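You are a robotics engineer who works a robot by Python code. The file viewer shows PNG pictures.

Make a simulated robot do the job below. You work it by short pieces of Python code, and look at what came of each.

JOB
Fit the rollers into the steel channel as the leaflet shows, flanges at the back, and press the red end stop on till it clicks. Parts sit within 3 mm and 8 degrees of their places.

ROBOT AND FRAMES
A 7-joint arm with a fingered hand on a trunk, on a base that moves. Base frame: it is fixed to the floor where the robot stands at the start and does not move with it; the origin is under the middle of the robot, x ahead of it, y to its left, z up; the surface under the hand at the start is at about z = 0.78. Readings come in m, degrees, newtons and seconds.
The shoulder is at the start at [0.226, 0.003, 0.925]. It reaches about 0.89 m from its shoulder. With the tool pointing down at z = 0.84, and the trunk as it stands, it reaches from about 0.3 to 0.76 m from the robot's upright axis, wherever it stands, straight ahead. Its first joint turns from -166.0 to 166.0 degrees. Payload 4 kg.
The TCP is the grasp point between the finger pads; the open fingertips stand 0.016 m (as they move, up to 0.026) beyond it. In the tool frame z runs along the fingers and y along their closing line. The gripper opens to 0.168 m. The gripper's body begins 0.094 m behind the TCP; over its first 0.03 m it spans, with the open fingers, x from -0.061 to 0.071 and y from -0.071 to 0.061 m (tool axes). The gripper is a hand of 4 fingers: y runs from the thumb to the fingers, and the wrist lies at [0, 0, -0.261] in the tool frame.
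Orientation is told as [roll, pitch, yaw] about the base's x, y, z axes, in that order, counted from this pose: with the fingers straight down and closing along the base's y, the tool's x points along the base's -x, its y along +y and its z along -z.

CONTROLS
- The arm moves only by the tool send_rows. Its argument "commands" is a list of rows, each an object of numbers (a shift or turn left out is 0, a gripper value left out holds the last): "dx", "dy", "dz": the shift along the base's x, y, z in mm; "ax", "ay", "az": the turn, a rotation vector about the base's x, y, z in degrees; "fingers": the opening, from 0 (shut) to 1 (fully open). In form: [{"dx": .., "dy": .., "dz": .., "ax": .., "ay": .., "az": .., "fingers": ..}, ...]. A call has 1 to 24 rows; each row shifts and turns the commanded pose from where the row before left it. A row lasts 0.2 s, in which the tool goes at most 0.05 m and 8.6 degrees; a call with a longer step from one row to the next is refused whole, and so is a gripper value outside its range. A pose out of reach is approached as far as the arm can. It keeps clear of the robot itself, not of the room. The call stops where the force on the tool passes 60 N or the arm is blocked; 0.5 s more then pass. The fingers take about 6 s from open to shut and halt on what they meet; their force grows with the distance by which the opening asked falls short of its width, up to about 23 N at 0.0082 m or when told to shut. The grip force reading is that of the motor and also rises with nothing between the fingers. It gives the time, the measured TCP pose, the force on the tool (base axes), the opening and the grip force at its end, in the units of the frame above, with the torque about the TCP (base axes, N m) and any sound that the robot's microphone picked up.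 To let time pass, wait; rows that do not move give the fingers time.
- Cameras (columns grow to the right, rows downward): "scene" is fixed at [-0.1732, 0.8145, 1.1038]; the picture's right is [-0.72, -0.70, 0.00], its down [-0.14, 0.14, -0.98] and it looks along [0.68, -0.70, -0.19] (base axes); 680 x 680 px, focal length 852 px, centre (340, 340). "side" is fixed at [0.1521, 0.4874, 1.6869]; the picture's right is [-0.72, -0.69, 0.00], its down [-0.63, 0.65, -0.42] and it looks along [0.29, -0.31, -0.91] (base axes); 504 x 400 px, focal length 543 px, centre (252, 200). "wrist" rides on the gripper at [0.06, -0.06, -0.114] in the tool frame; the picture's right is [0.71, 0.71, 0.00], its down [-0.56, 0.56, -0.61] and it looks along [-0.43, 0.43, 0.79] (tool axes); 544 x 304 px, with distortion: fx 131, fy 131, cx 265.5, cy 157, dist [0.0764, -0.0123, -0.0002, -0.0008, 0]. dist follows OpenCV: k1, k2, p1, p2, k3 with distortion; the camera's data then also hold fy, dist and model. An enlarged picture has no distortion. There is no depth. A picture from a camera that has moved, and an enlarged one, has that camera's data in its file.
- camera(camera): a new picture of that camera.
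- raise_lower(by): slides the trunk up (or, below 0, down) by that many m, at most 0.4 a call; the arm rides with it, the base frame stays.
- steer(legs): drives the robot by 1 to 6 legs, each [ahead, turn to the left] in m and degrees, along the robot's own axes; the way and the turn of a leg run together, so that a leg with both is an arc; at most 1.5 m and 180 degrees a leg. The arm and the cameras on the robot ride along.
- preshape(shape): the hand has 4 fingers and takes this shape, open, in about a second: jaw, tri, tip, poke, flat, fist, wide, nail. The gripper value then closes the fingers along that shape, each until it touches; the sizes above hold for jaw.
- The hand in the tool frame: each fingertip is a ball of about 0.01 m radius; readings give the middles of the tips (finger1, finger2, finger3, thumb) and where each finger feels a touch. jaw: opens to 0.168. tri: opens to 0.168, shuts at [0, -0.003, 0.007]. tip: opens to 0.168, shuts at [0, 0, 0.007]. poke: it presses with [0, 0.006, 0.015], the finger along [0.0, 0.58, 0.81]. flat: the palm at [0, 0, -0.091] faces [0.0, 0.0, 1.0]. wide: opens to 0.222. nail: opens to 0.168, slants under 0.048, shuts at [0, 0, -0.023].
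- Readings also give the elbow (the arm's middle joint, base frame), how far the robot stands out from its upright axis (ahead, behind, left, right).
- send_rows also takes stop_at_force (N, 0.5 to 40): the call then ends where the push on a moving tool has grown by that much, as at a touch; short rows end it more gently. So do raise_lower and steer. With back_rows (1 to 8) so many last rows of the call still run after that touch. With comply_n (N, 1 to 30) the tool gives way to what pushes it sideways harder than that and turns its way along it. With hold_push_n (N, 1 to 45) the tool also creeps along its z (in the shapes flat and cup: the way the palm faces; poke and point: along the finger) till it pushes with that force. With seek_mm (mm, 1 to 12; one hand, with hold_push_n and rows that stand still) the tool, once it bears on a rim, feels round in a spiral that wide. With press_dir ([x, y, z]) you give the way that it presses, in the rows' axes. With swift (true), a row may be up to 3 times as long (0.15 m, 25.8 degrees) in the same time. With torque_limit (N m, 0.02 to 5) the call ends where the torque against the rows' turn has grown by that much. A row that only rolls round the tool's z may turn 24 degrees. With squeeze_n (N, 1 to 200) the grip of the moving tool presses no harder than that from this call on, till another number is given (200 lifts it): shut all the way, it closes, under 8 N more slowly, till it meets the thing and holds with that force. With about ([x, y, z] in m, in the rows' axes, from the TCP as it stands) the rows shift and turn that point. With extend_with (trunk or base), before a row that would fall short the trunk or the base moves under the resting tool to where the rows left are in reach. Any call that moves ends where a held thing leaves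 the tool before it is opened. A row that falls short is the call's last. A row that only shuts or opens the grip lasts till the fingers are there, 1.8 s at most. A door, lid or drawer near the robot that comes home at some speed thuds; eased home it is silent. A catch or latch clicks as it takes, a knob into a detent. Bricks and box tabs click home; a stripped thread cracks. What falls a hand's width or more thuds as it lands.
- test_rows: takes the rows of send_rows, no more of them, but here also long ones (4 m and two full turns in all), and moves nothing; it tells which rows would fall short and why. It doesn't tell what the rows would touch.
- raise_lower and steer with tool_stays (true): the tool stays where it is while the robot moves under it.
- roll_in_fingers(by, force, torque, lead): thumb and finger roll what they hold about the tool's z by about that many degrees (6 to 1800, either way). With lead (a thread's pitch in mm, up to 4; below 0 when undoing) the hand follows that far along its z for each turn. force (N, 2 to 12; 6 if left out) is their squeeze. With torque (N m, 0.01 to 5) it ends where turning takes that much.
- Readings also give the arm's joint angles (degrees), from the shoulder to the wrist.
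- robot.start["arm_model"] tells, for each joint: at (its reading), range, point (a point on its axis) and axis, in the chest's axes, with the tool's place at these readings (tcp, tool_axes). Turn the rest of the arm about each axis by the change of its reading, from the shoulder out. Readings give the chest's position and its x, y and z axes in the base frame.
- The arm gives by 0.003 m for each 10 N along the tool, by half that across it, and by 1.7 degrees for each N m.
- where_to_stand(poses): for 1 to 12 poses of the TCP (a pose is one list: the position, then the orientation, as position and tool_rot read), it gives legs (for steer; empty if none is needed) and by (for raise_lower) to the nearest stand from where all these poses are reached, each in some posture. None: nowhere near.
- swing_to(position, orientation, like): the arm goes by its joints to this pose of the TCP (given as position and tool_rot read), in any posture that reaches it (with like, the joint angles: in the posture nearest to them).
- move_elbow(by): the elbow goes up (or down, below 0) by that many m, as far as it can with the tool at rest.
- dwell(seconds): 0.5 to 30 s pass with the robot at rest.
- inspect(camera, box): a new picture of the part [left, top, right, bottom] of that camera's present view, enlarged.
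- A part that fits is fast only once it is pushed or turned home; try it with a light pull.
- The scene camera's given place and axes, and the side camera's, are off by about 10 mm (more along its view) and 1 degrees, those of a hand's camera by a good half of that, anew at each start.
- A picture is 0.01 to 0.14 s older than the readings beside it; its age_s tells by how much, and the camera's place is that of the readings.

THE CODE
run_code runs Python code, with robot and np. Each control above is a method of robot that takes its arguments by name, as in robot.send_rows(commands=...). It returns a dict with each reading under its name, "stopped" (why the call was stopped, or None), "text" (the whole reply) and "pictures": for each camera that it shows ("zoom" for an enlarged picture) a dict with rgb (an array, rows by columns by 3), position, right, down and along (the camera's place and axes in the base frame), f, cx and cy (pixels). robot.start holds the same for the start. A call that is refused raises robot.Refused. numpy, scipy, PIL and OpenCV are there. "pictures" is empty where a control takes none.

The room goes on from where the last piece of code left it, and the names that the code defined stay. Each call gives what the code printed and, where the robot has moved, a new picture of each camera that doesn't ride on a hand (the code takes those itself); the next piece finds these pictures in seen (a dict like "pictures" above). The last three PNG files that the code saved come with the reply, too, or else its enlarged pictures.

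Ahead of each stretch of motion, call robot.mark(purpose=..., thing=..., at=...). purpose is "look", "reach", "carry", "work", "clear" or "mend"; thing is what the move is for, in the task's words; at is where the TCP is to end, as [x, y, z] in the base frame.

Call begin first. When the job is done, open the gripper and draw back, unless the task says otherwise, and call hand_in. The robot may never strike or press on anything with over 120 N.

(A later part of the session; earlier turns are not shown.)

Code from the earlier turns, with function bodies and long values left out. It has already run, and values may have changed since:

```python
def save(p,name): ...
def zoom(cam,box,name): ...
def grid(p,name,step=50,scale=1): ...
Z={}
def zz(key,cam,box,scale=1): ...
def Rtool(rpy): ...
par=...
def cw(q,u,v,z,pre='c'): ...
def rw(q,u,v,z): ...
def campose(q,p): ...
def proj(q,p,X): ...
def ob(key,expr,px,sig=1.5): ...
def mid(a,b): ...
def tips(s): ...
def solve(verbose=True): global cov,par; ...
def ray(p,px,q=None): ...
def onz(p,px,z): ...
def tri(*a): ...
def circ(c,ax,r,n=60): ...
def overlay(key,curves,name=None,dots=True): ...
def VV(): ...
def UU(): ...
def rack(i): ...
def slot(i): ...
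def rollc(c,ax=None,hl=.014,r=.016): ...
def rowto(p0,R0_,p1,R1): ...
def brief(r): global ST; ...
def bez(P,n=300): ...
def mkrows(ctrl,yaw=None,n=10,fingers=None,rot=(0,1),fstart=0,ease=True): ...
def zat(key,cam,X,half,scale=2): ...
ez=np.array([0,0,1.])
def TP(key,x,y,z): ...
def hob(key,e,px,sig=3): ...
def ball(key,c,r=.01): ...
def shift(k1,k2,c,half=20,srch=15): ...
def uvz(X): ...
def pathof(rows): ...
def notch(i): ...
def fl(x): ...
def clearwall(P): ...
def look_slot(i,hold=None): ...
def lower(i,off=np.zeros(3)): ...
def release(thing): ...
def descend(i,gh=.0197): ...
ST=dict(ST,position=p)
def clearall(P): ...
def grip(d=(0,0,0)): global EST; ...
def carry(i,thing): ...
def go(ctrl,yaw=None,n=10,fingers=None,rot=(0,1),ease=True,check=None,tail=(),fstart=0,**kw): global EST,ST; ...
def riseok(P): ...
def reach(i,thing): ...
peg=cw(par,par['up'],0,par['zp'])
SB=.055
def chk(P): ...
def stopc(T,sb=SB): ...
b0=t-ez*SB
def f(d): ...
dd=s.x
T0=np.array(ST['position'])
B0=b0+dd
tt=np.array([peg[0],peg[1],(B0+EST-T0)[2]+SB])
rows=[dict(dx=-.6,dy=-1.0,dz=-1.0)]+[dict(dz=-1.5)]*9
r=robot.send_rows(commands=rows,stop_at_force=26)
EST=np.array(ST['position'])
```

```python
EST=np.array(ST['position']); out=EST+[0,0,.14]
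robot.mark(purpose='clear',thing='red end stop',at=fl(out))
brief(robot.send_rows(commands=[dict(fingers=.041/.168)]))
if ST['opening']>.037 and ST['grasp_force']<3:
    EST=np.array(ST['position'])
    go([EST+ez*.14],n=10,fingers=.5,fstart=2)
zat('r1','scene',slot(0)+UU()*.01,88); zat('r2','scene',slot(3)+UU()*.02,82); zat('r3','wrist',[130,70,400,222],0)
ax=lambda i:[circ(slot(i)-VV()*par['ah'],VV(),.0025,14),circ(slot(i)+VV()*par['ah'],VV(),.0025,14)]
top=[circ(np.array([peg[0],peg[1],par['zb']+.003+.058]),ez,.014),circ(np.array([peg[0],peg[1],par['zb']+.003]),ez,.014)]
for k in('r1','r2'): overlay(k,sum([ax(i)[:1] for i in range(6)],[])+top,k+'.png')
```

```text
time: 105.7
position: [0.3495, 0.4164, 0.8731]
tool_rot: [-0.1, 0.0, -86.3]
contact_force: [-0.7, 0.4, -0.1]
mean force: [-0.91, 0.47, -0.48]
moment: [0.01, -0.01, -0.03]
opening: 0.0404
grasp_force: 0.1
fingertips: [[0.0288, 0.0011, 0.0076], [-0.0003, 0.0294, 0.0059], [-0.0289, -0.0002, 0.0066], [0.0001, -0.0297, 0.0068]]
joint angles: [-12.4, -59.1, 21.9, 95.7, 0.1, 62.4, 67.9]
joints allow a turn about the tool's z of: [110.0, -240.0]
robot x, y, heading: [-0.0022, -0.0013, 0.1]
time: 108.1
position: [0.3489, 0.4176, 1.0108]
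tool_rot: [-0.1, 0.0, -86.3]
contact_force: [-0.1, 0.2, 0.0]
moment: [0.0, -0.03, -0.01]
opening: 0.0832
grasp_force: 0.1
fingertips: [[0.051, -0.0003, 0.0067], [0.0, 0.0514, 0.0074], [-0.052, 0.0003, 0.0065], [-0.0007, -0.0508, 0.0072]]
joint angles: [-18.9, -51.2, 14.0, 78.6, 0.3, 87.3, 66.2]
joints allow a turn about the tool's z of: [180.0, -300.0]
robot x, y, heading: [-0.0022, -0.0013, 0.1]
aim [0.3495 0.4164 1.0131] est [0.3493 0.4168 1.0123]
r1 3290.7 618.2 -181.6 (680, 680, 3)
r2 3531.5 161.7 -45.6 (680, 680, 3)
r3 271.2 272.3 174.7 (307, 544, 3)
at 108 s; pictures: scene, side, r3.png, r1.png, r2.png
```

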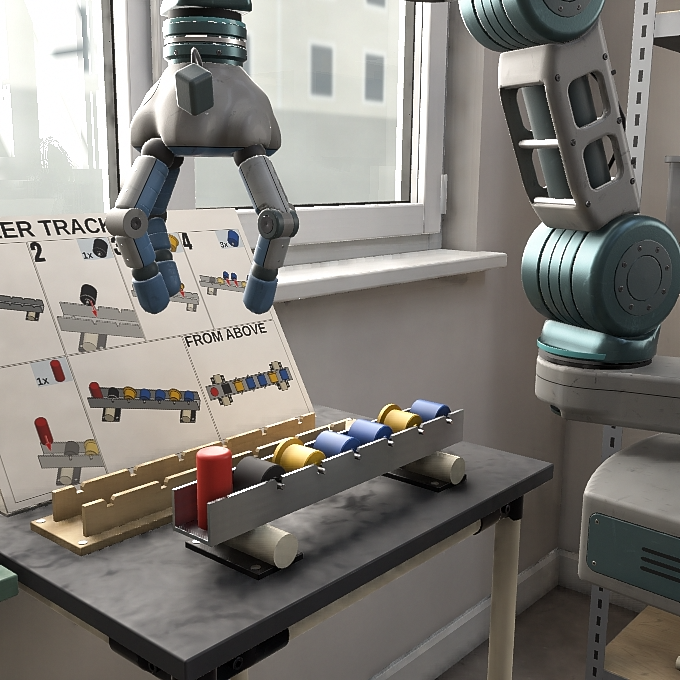

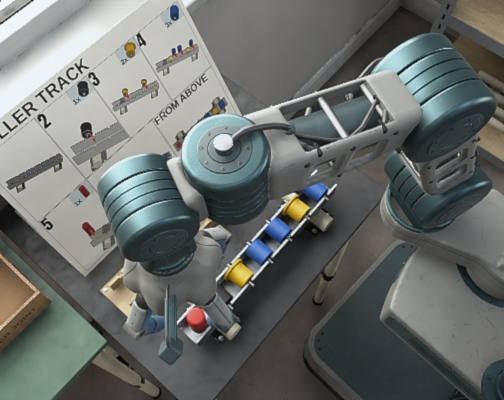

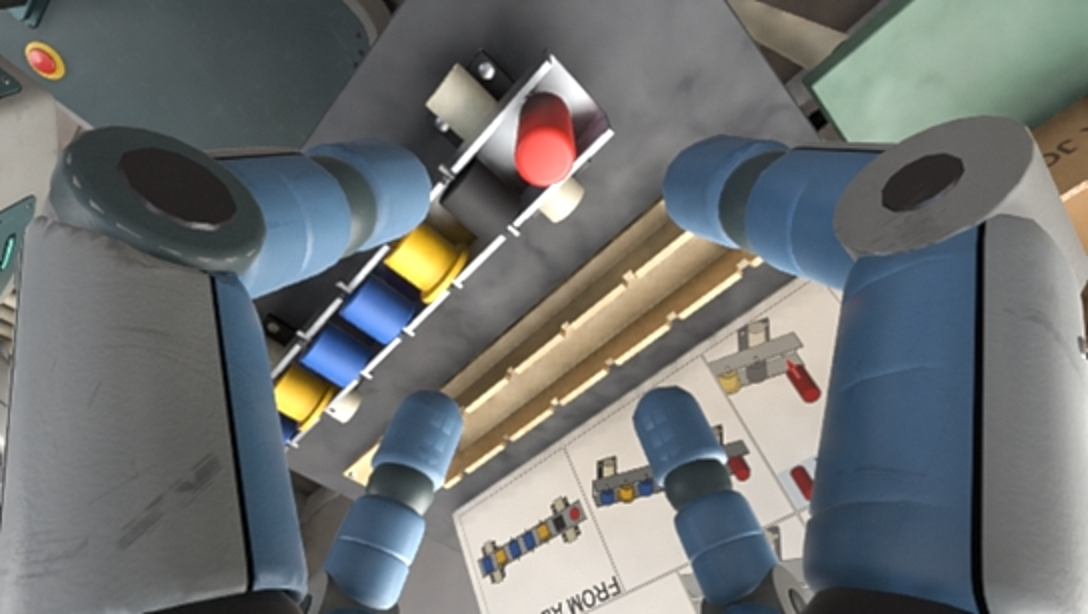

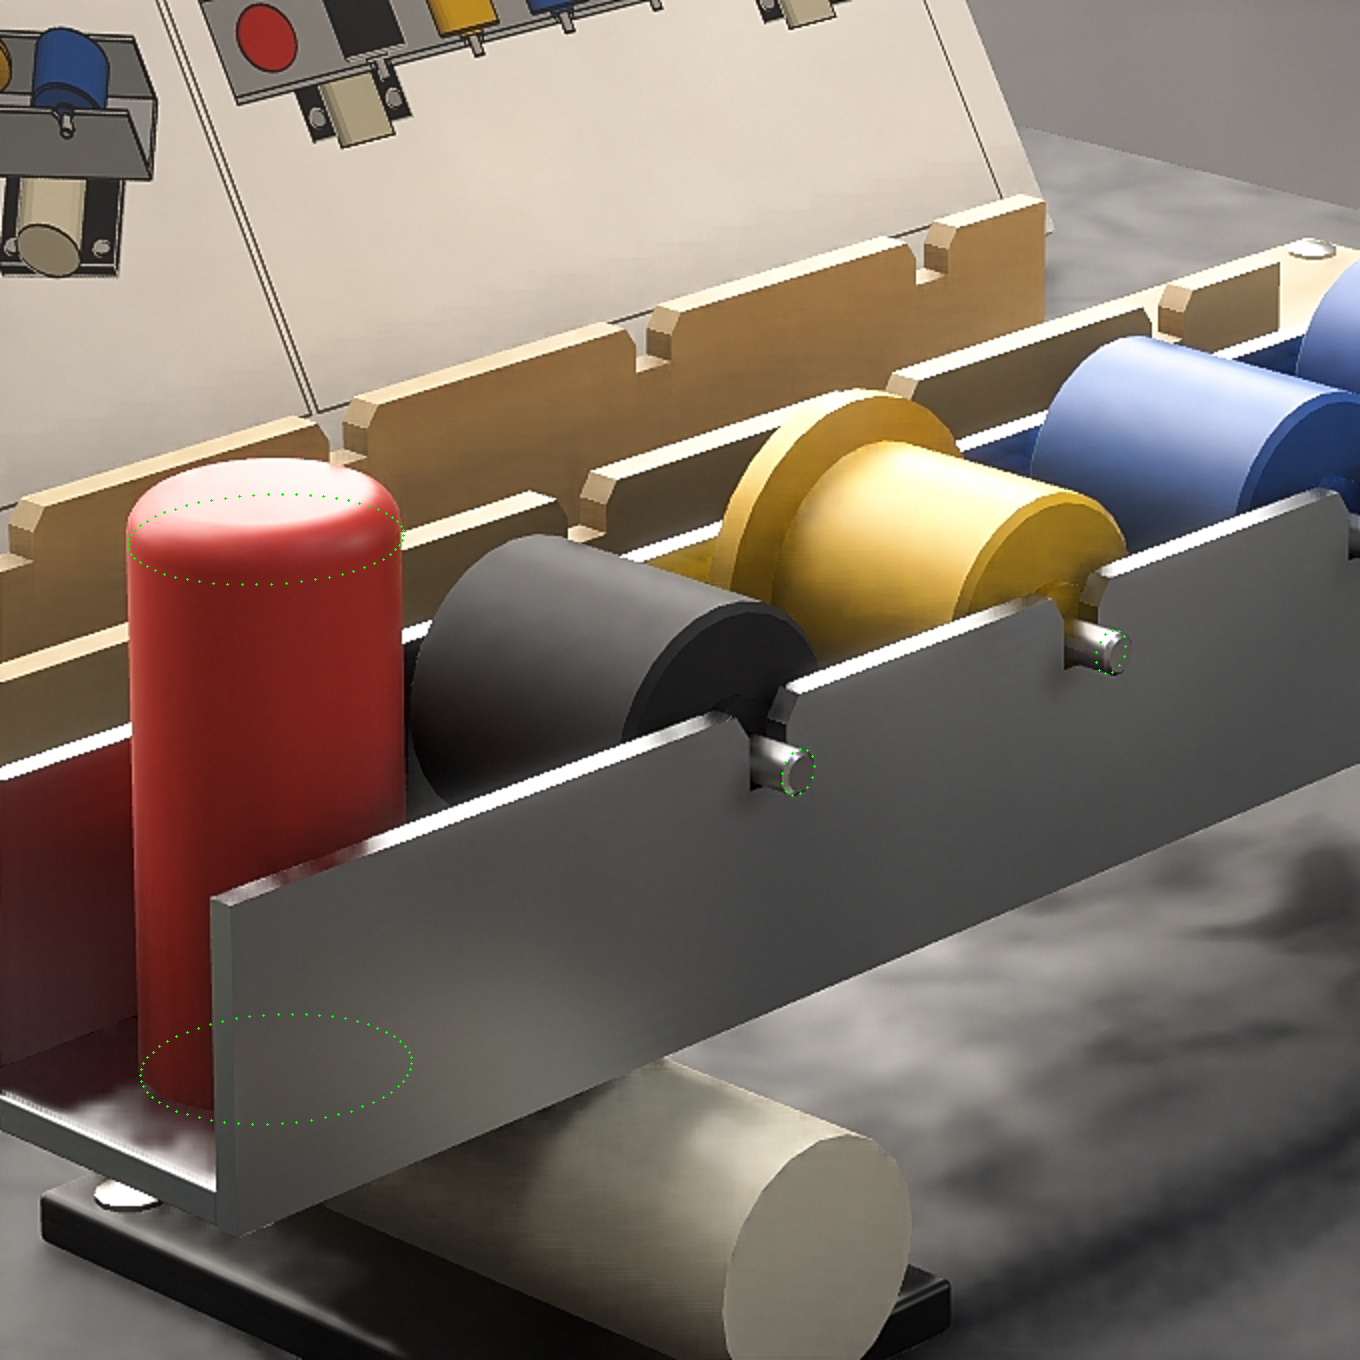

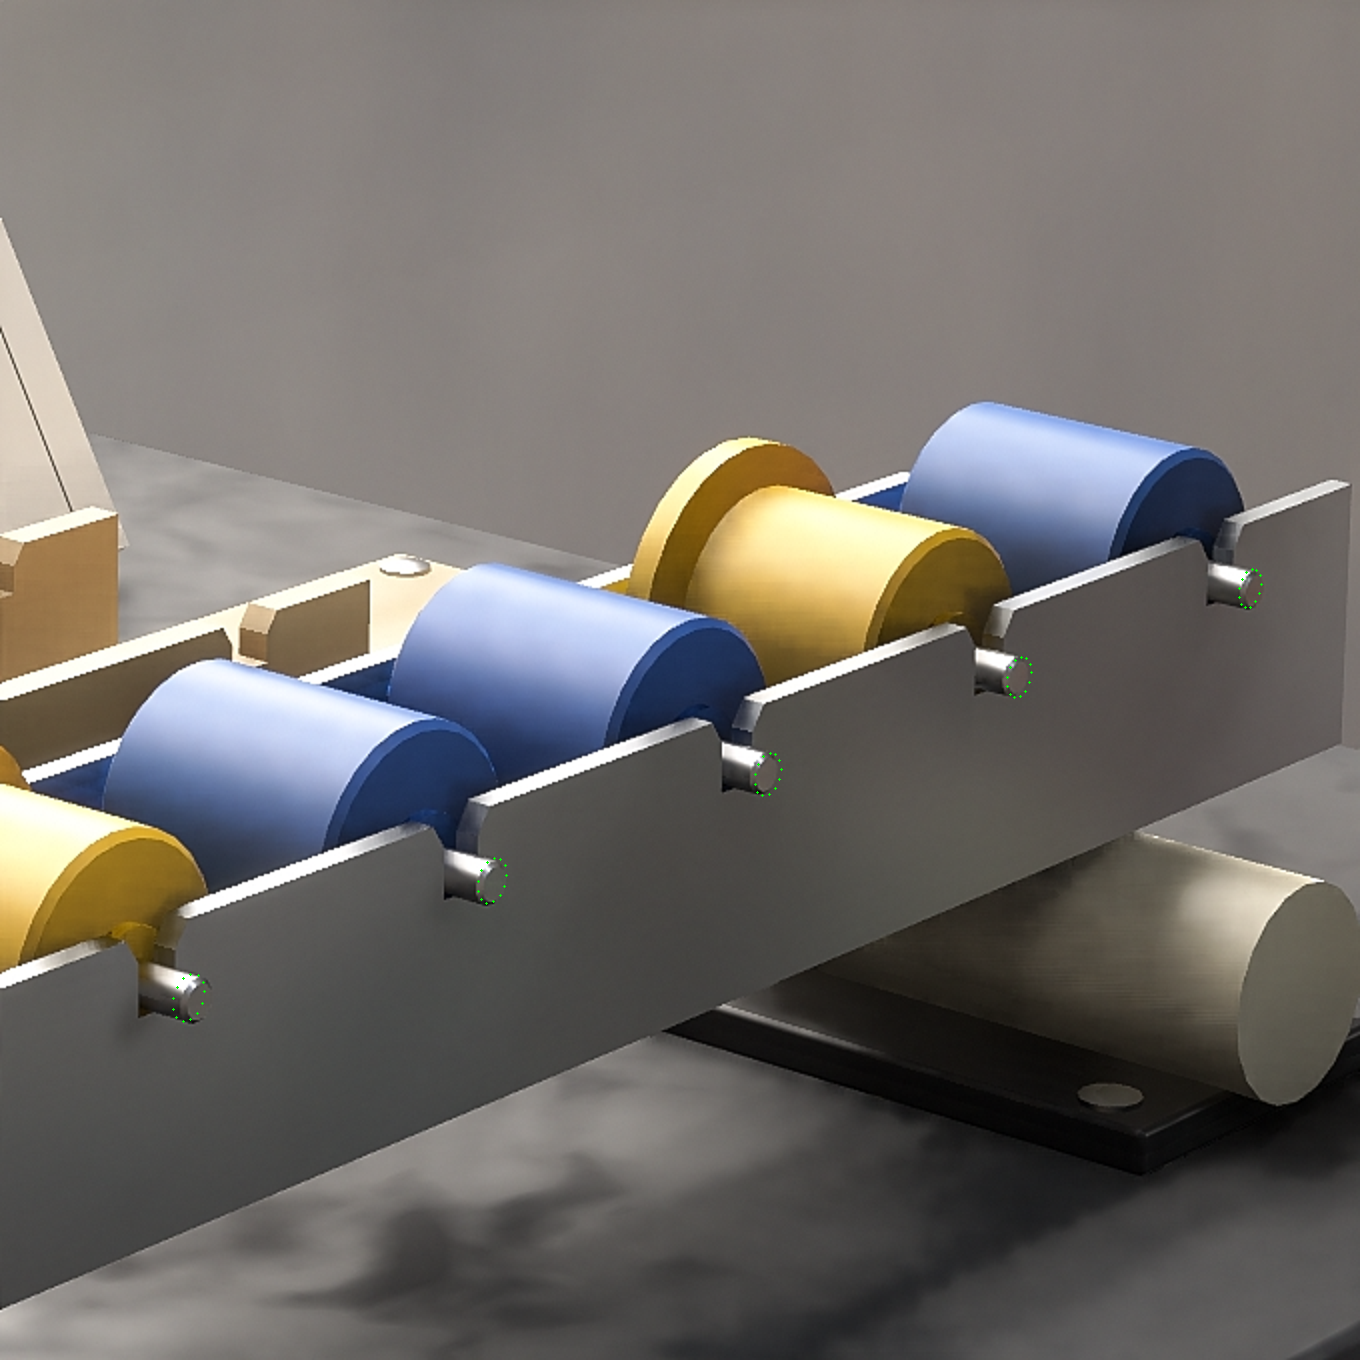

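```python
zat('r4','side',slot(3),82); overlay('r4',sum([ax(i) for i in range(6)],[]),'r4.png')
```

```text
r4 1667.6 169.0 104.7 (400, 504, 3)
at 108 s; pictures: r4.png
```

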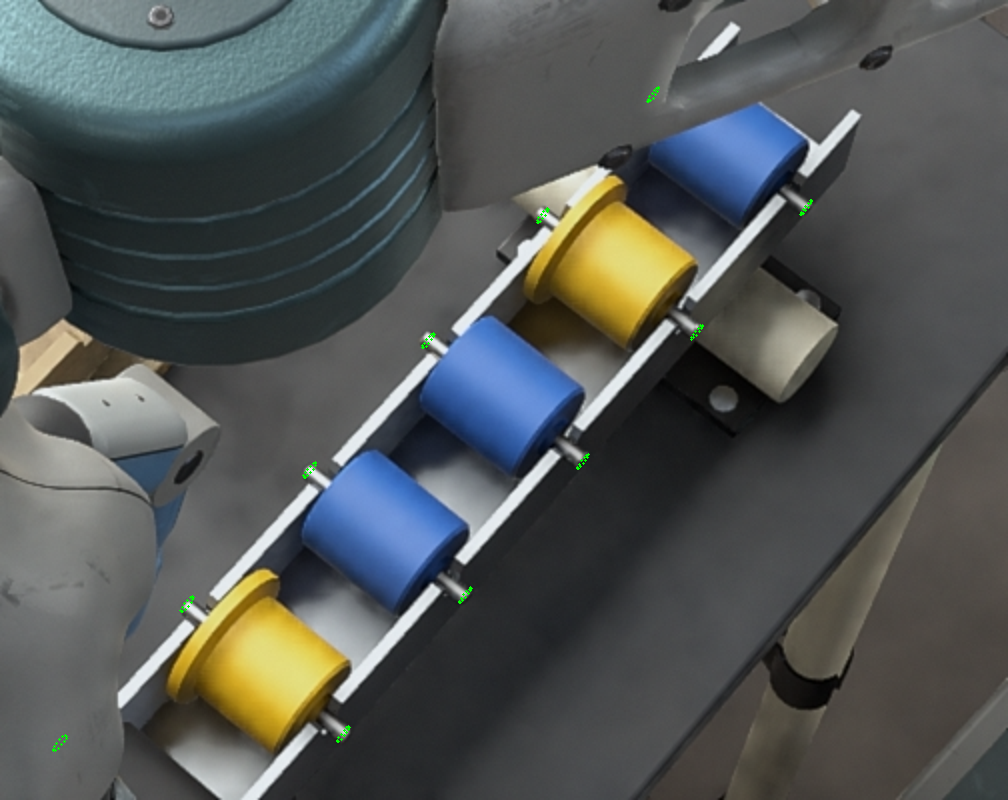

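Request:
hand_in()

```text
Handed in.
```

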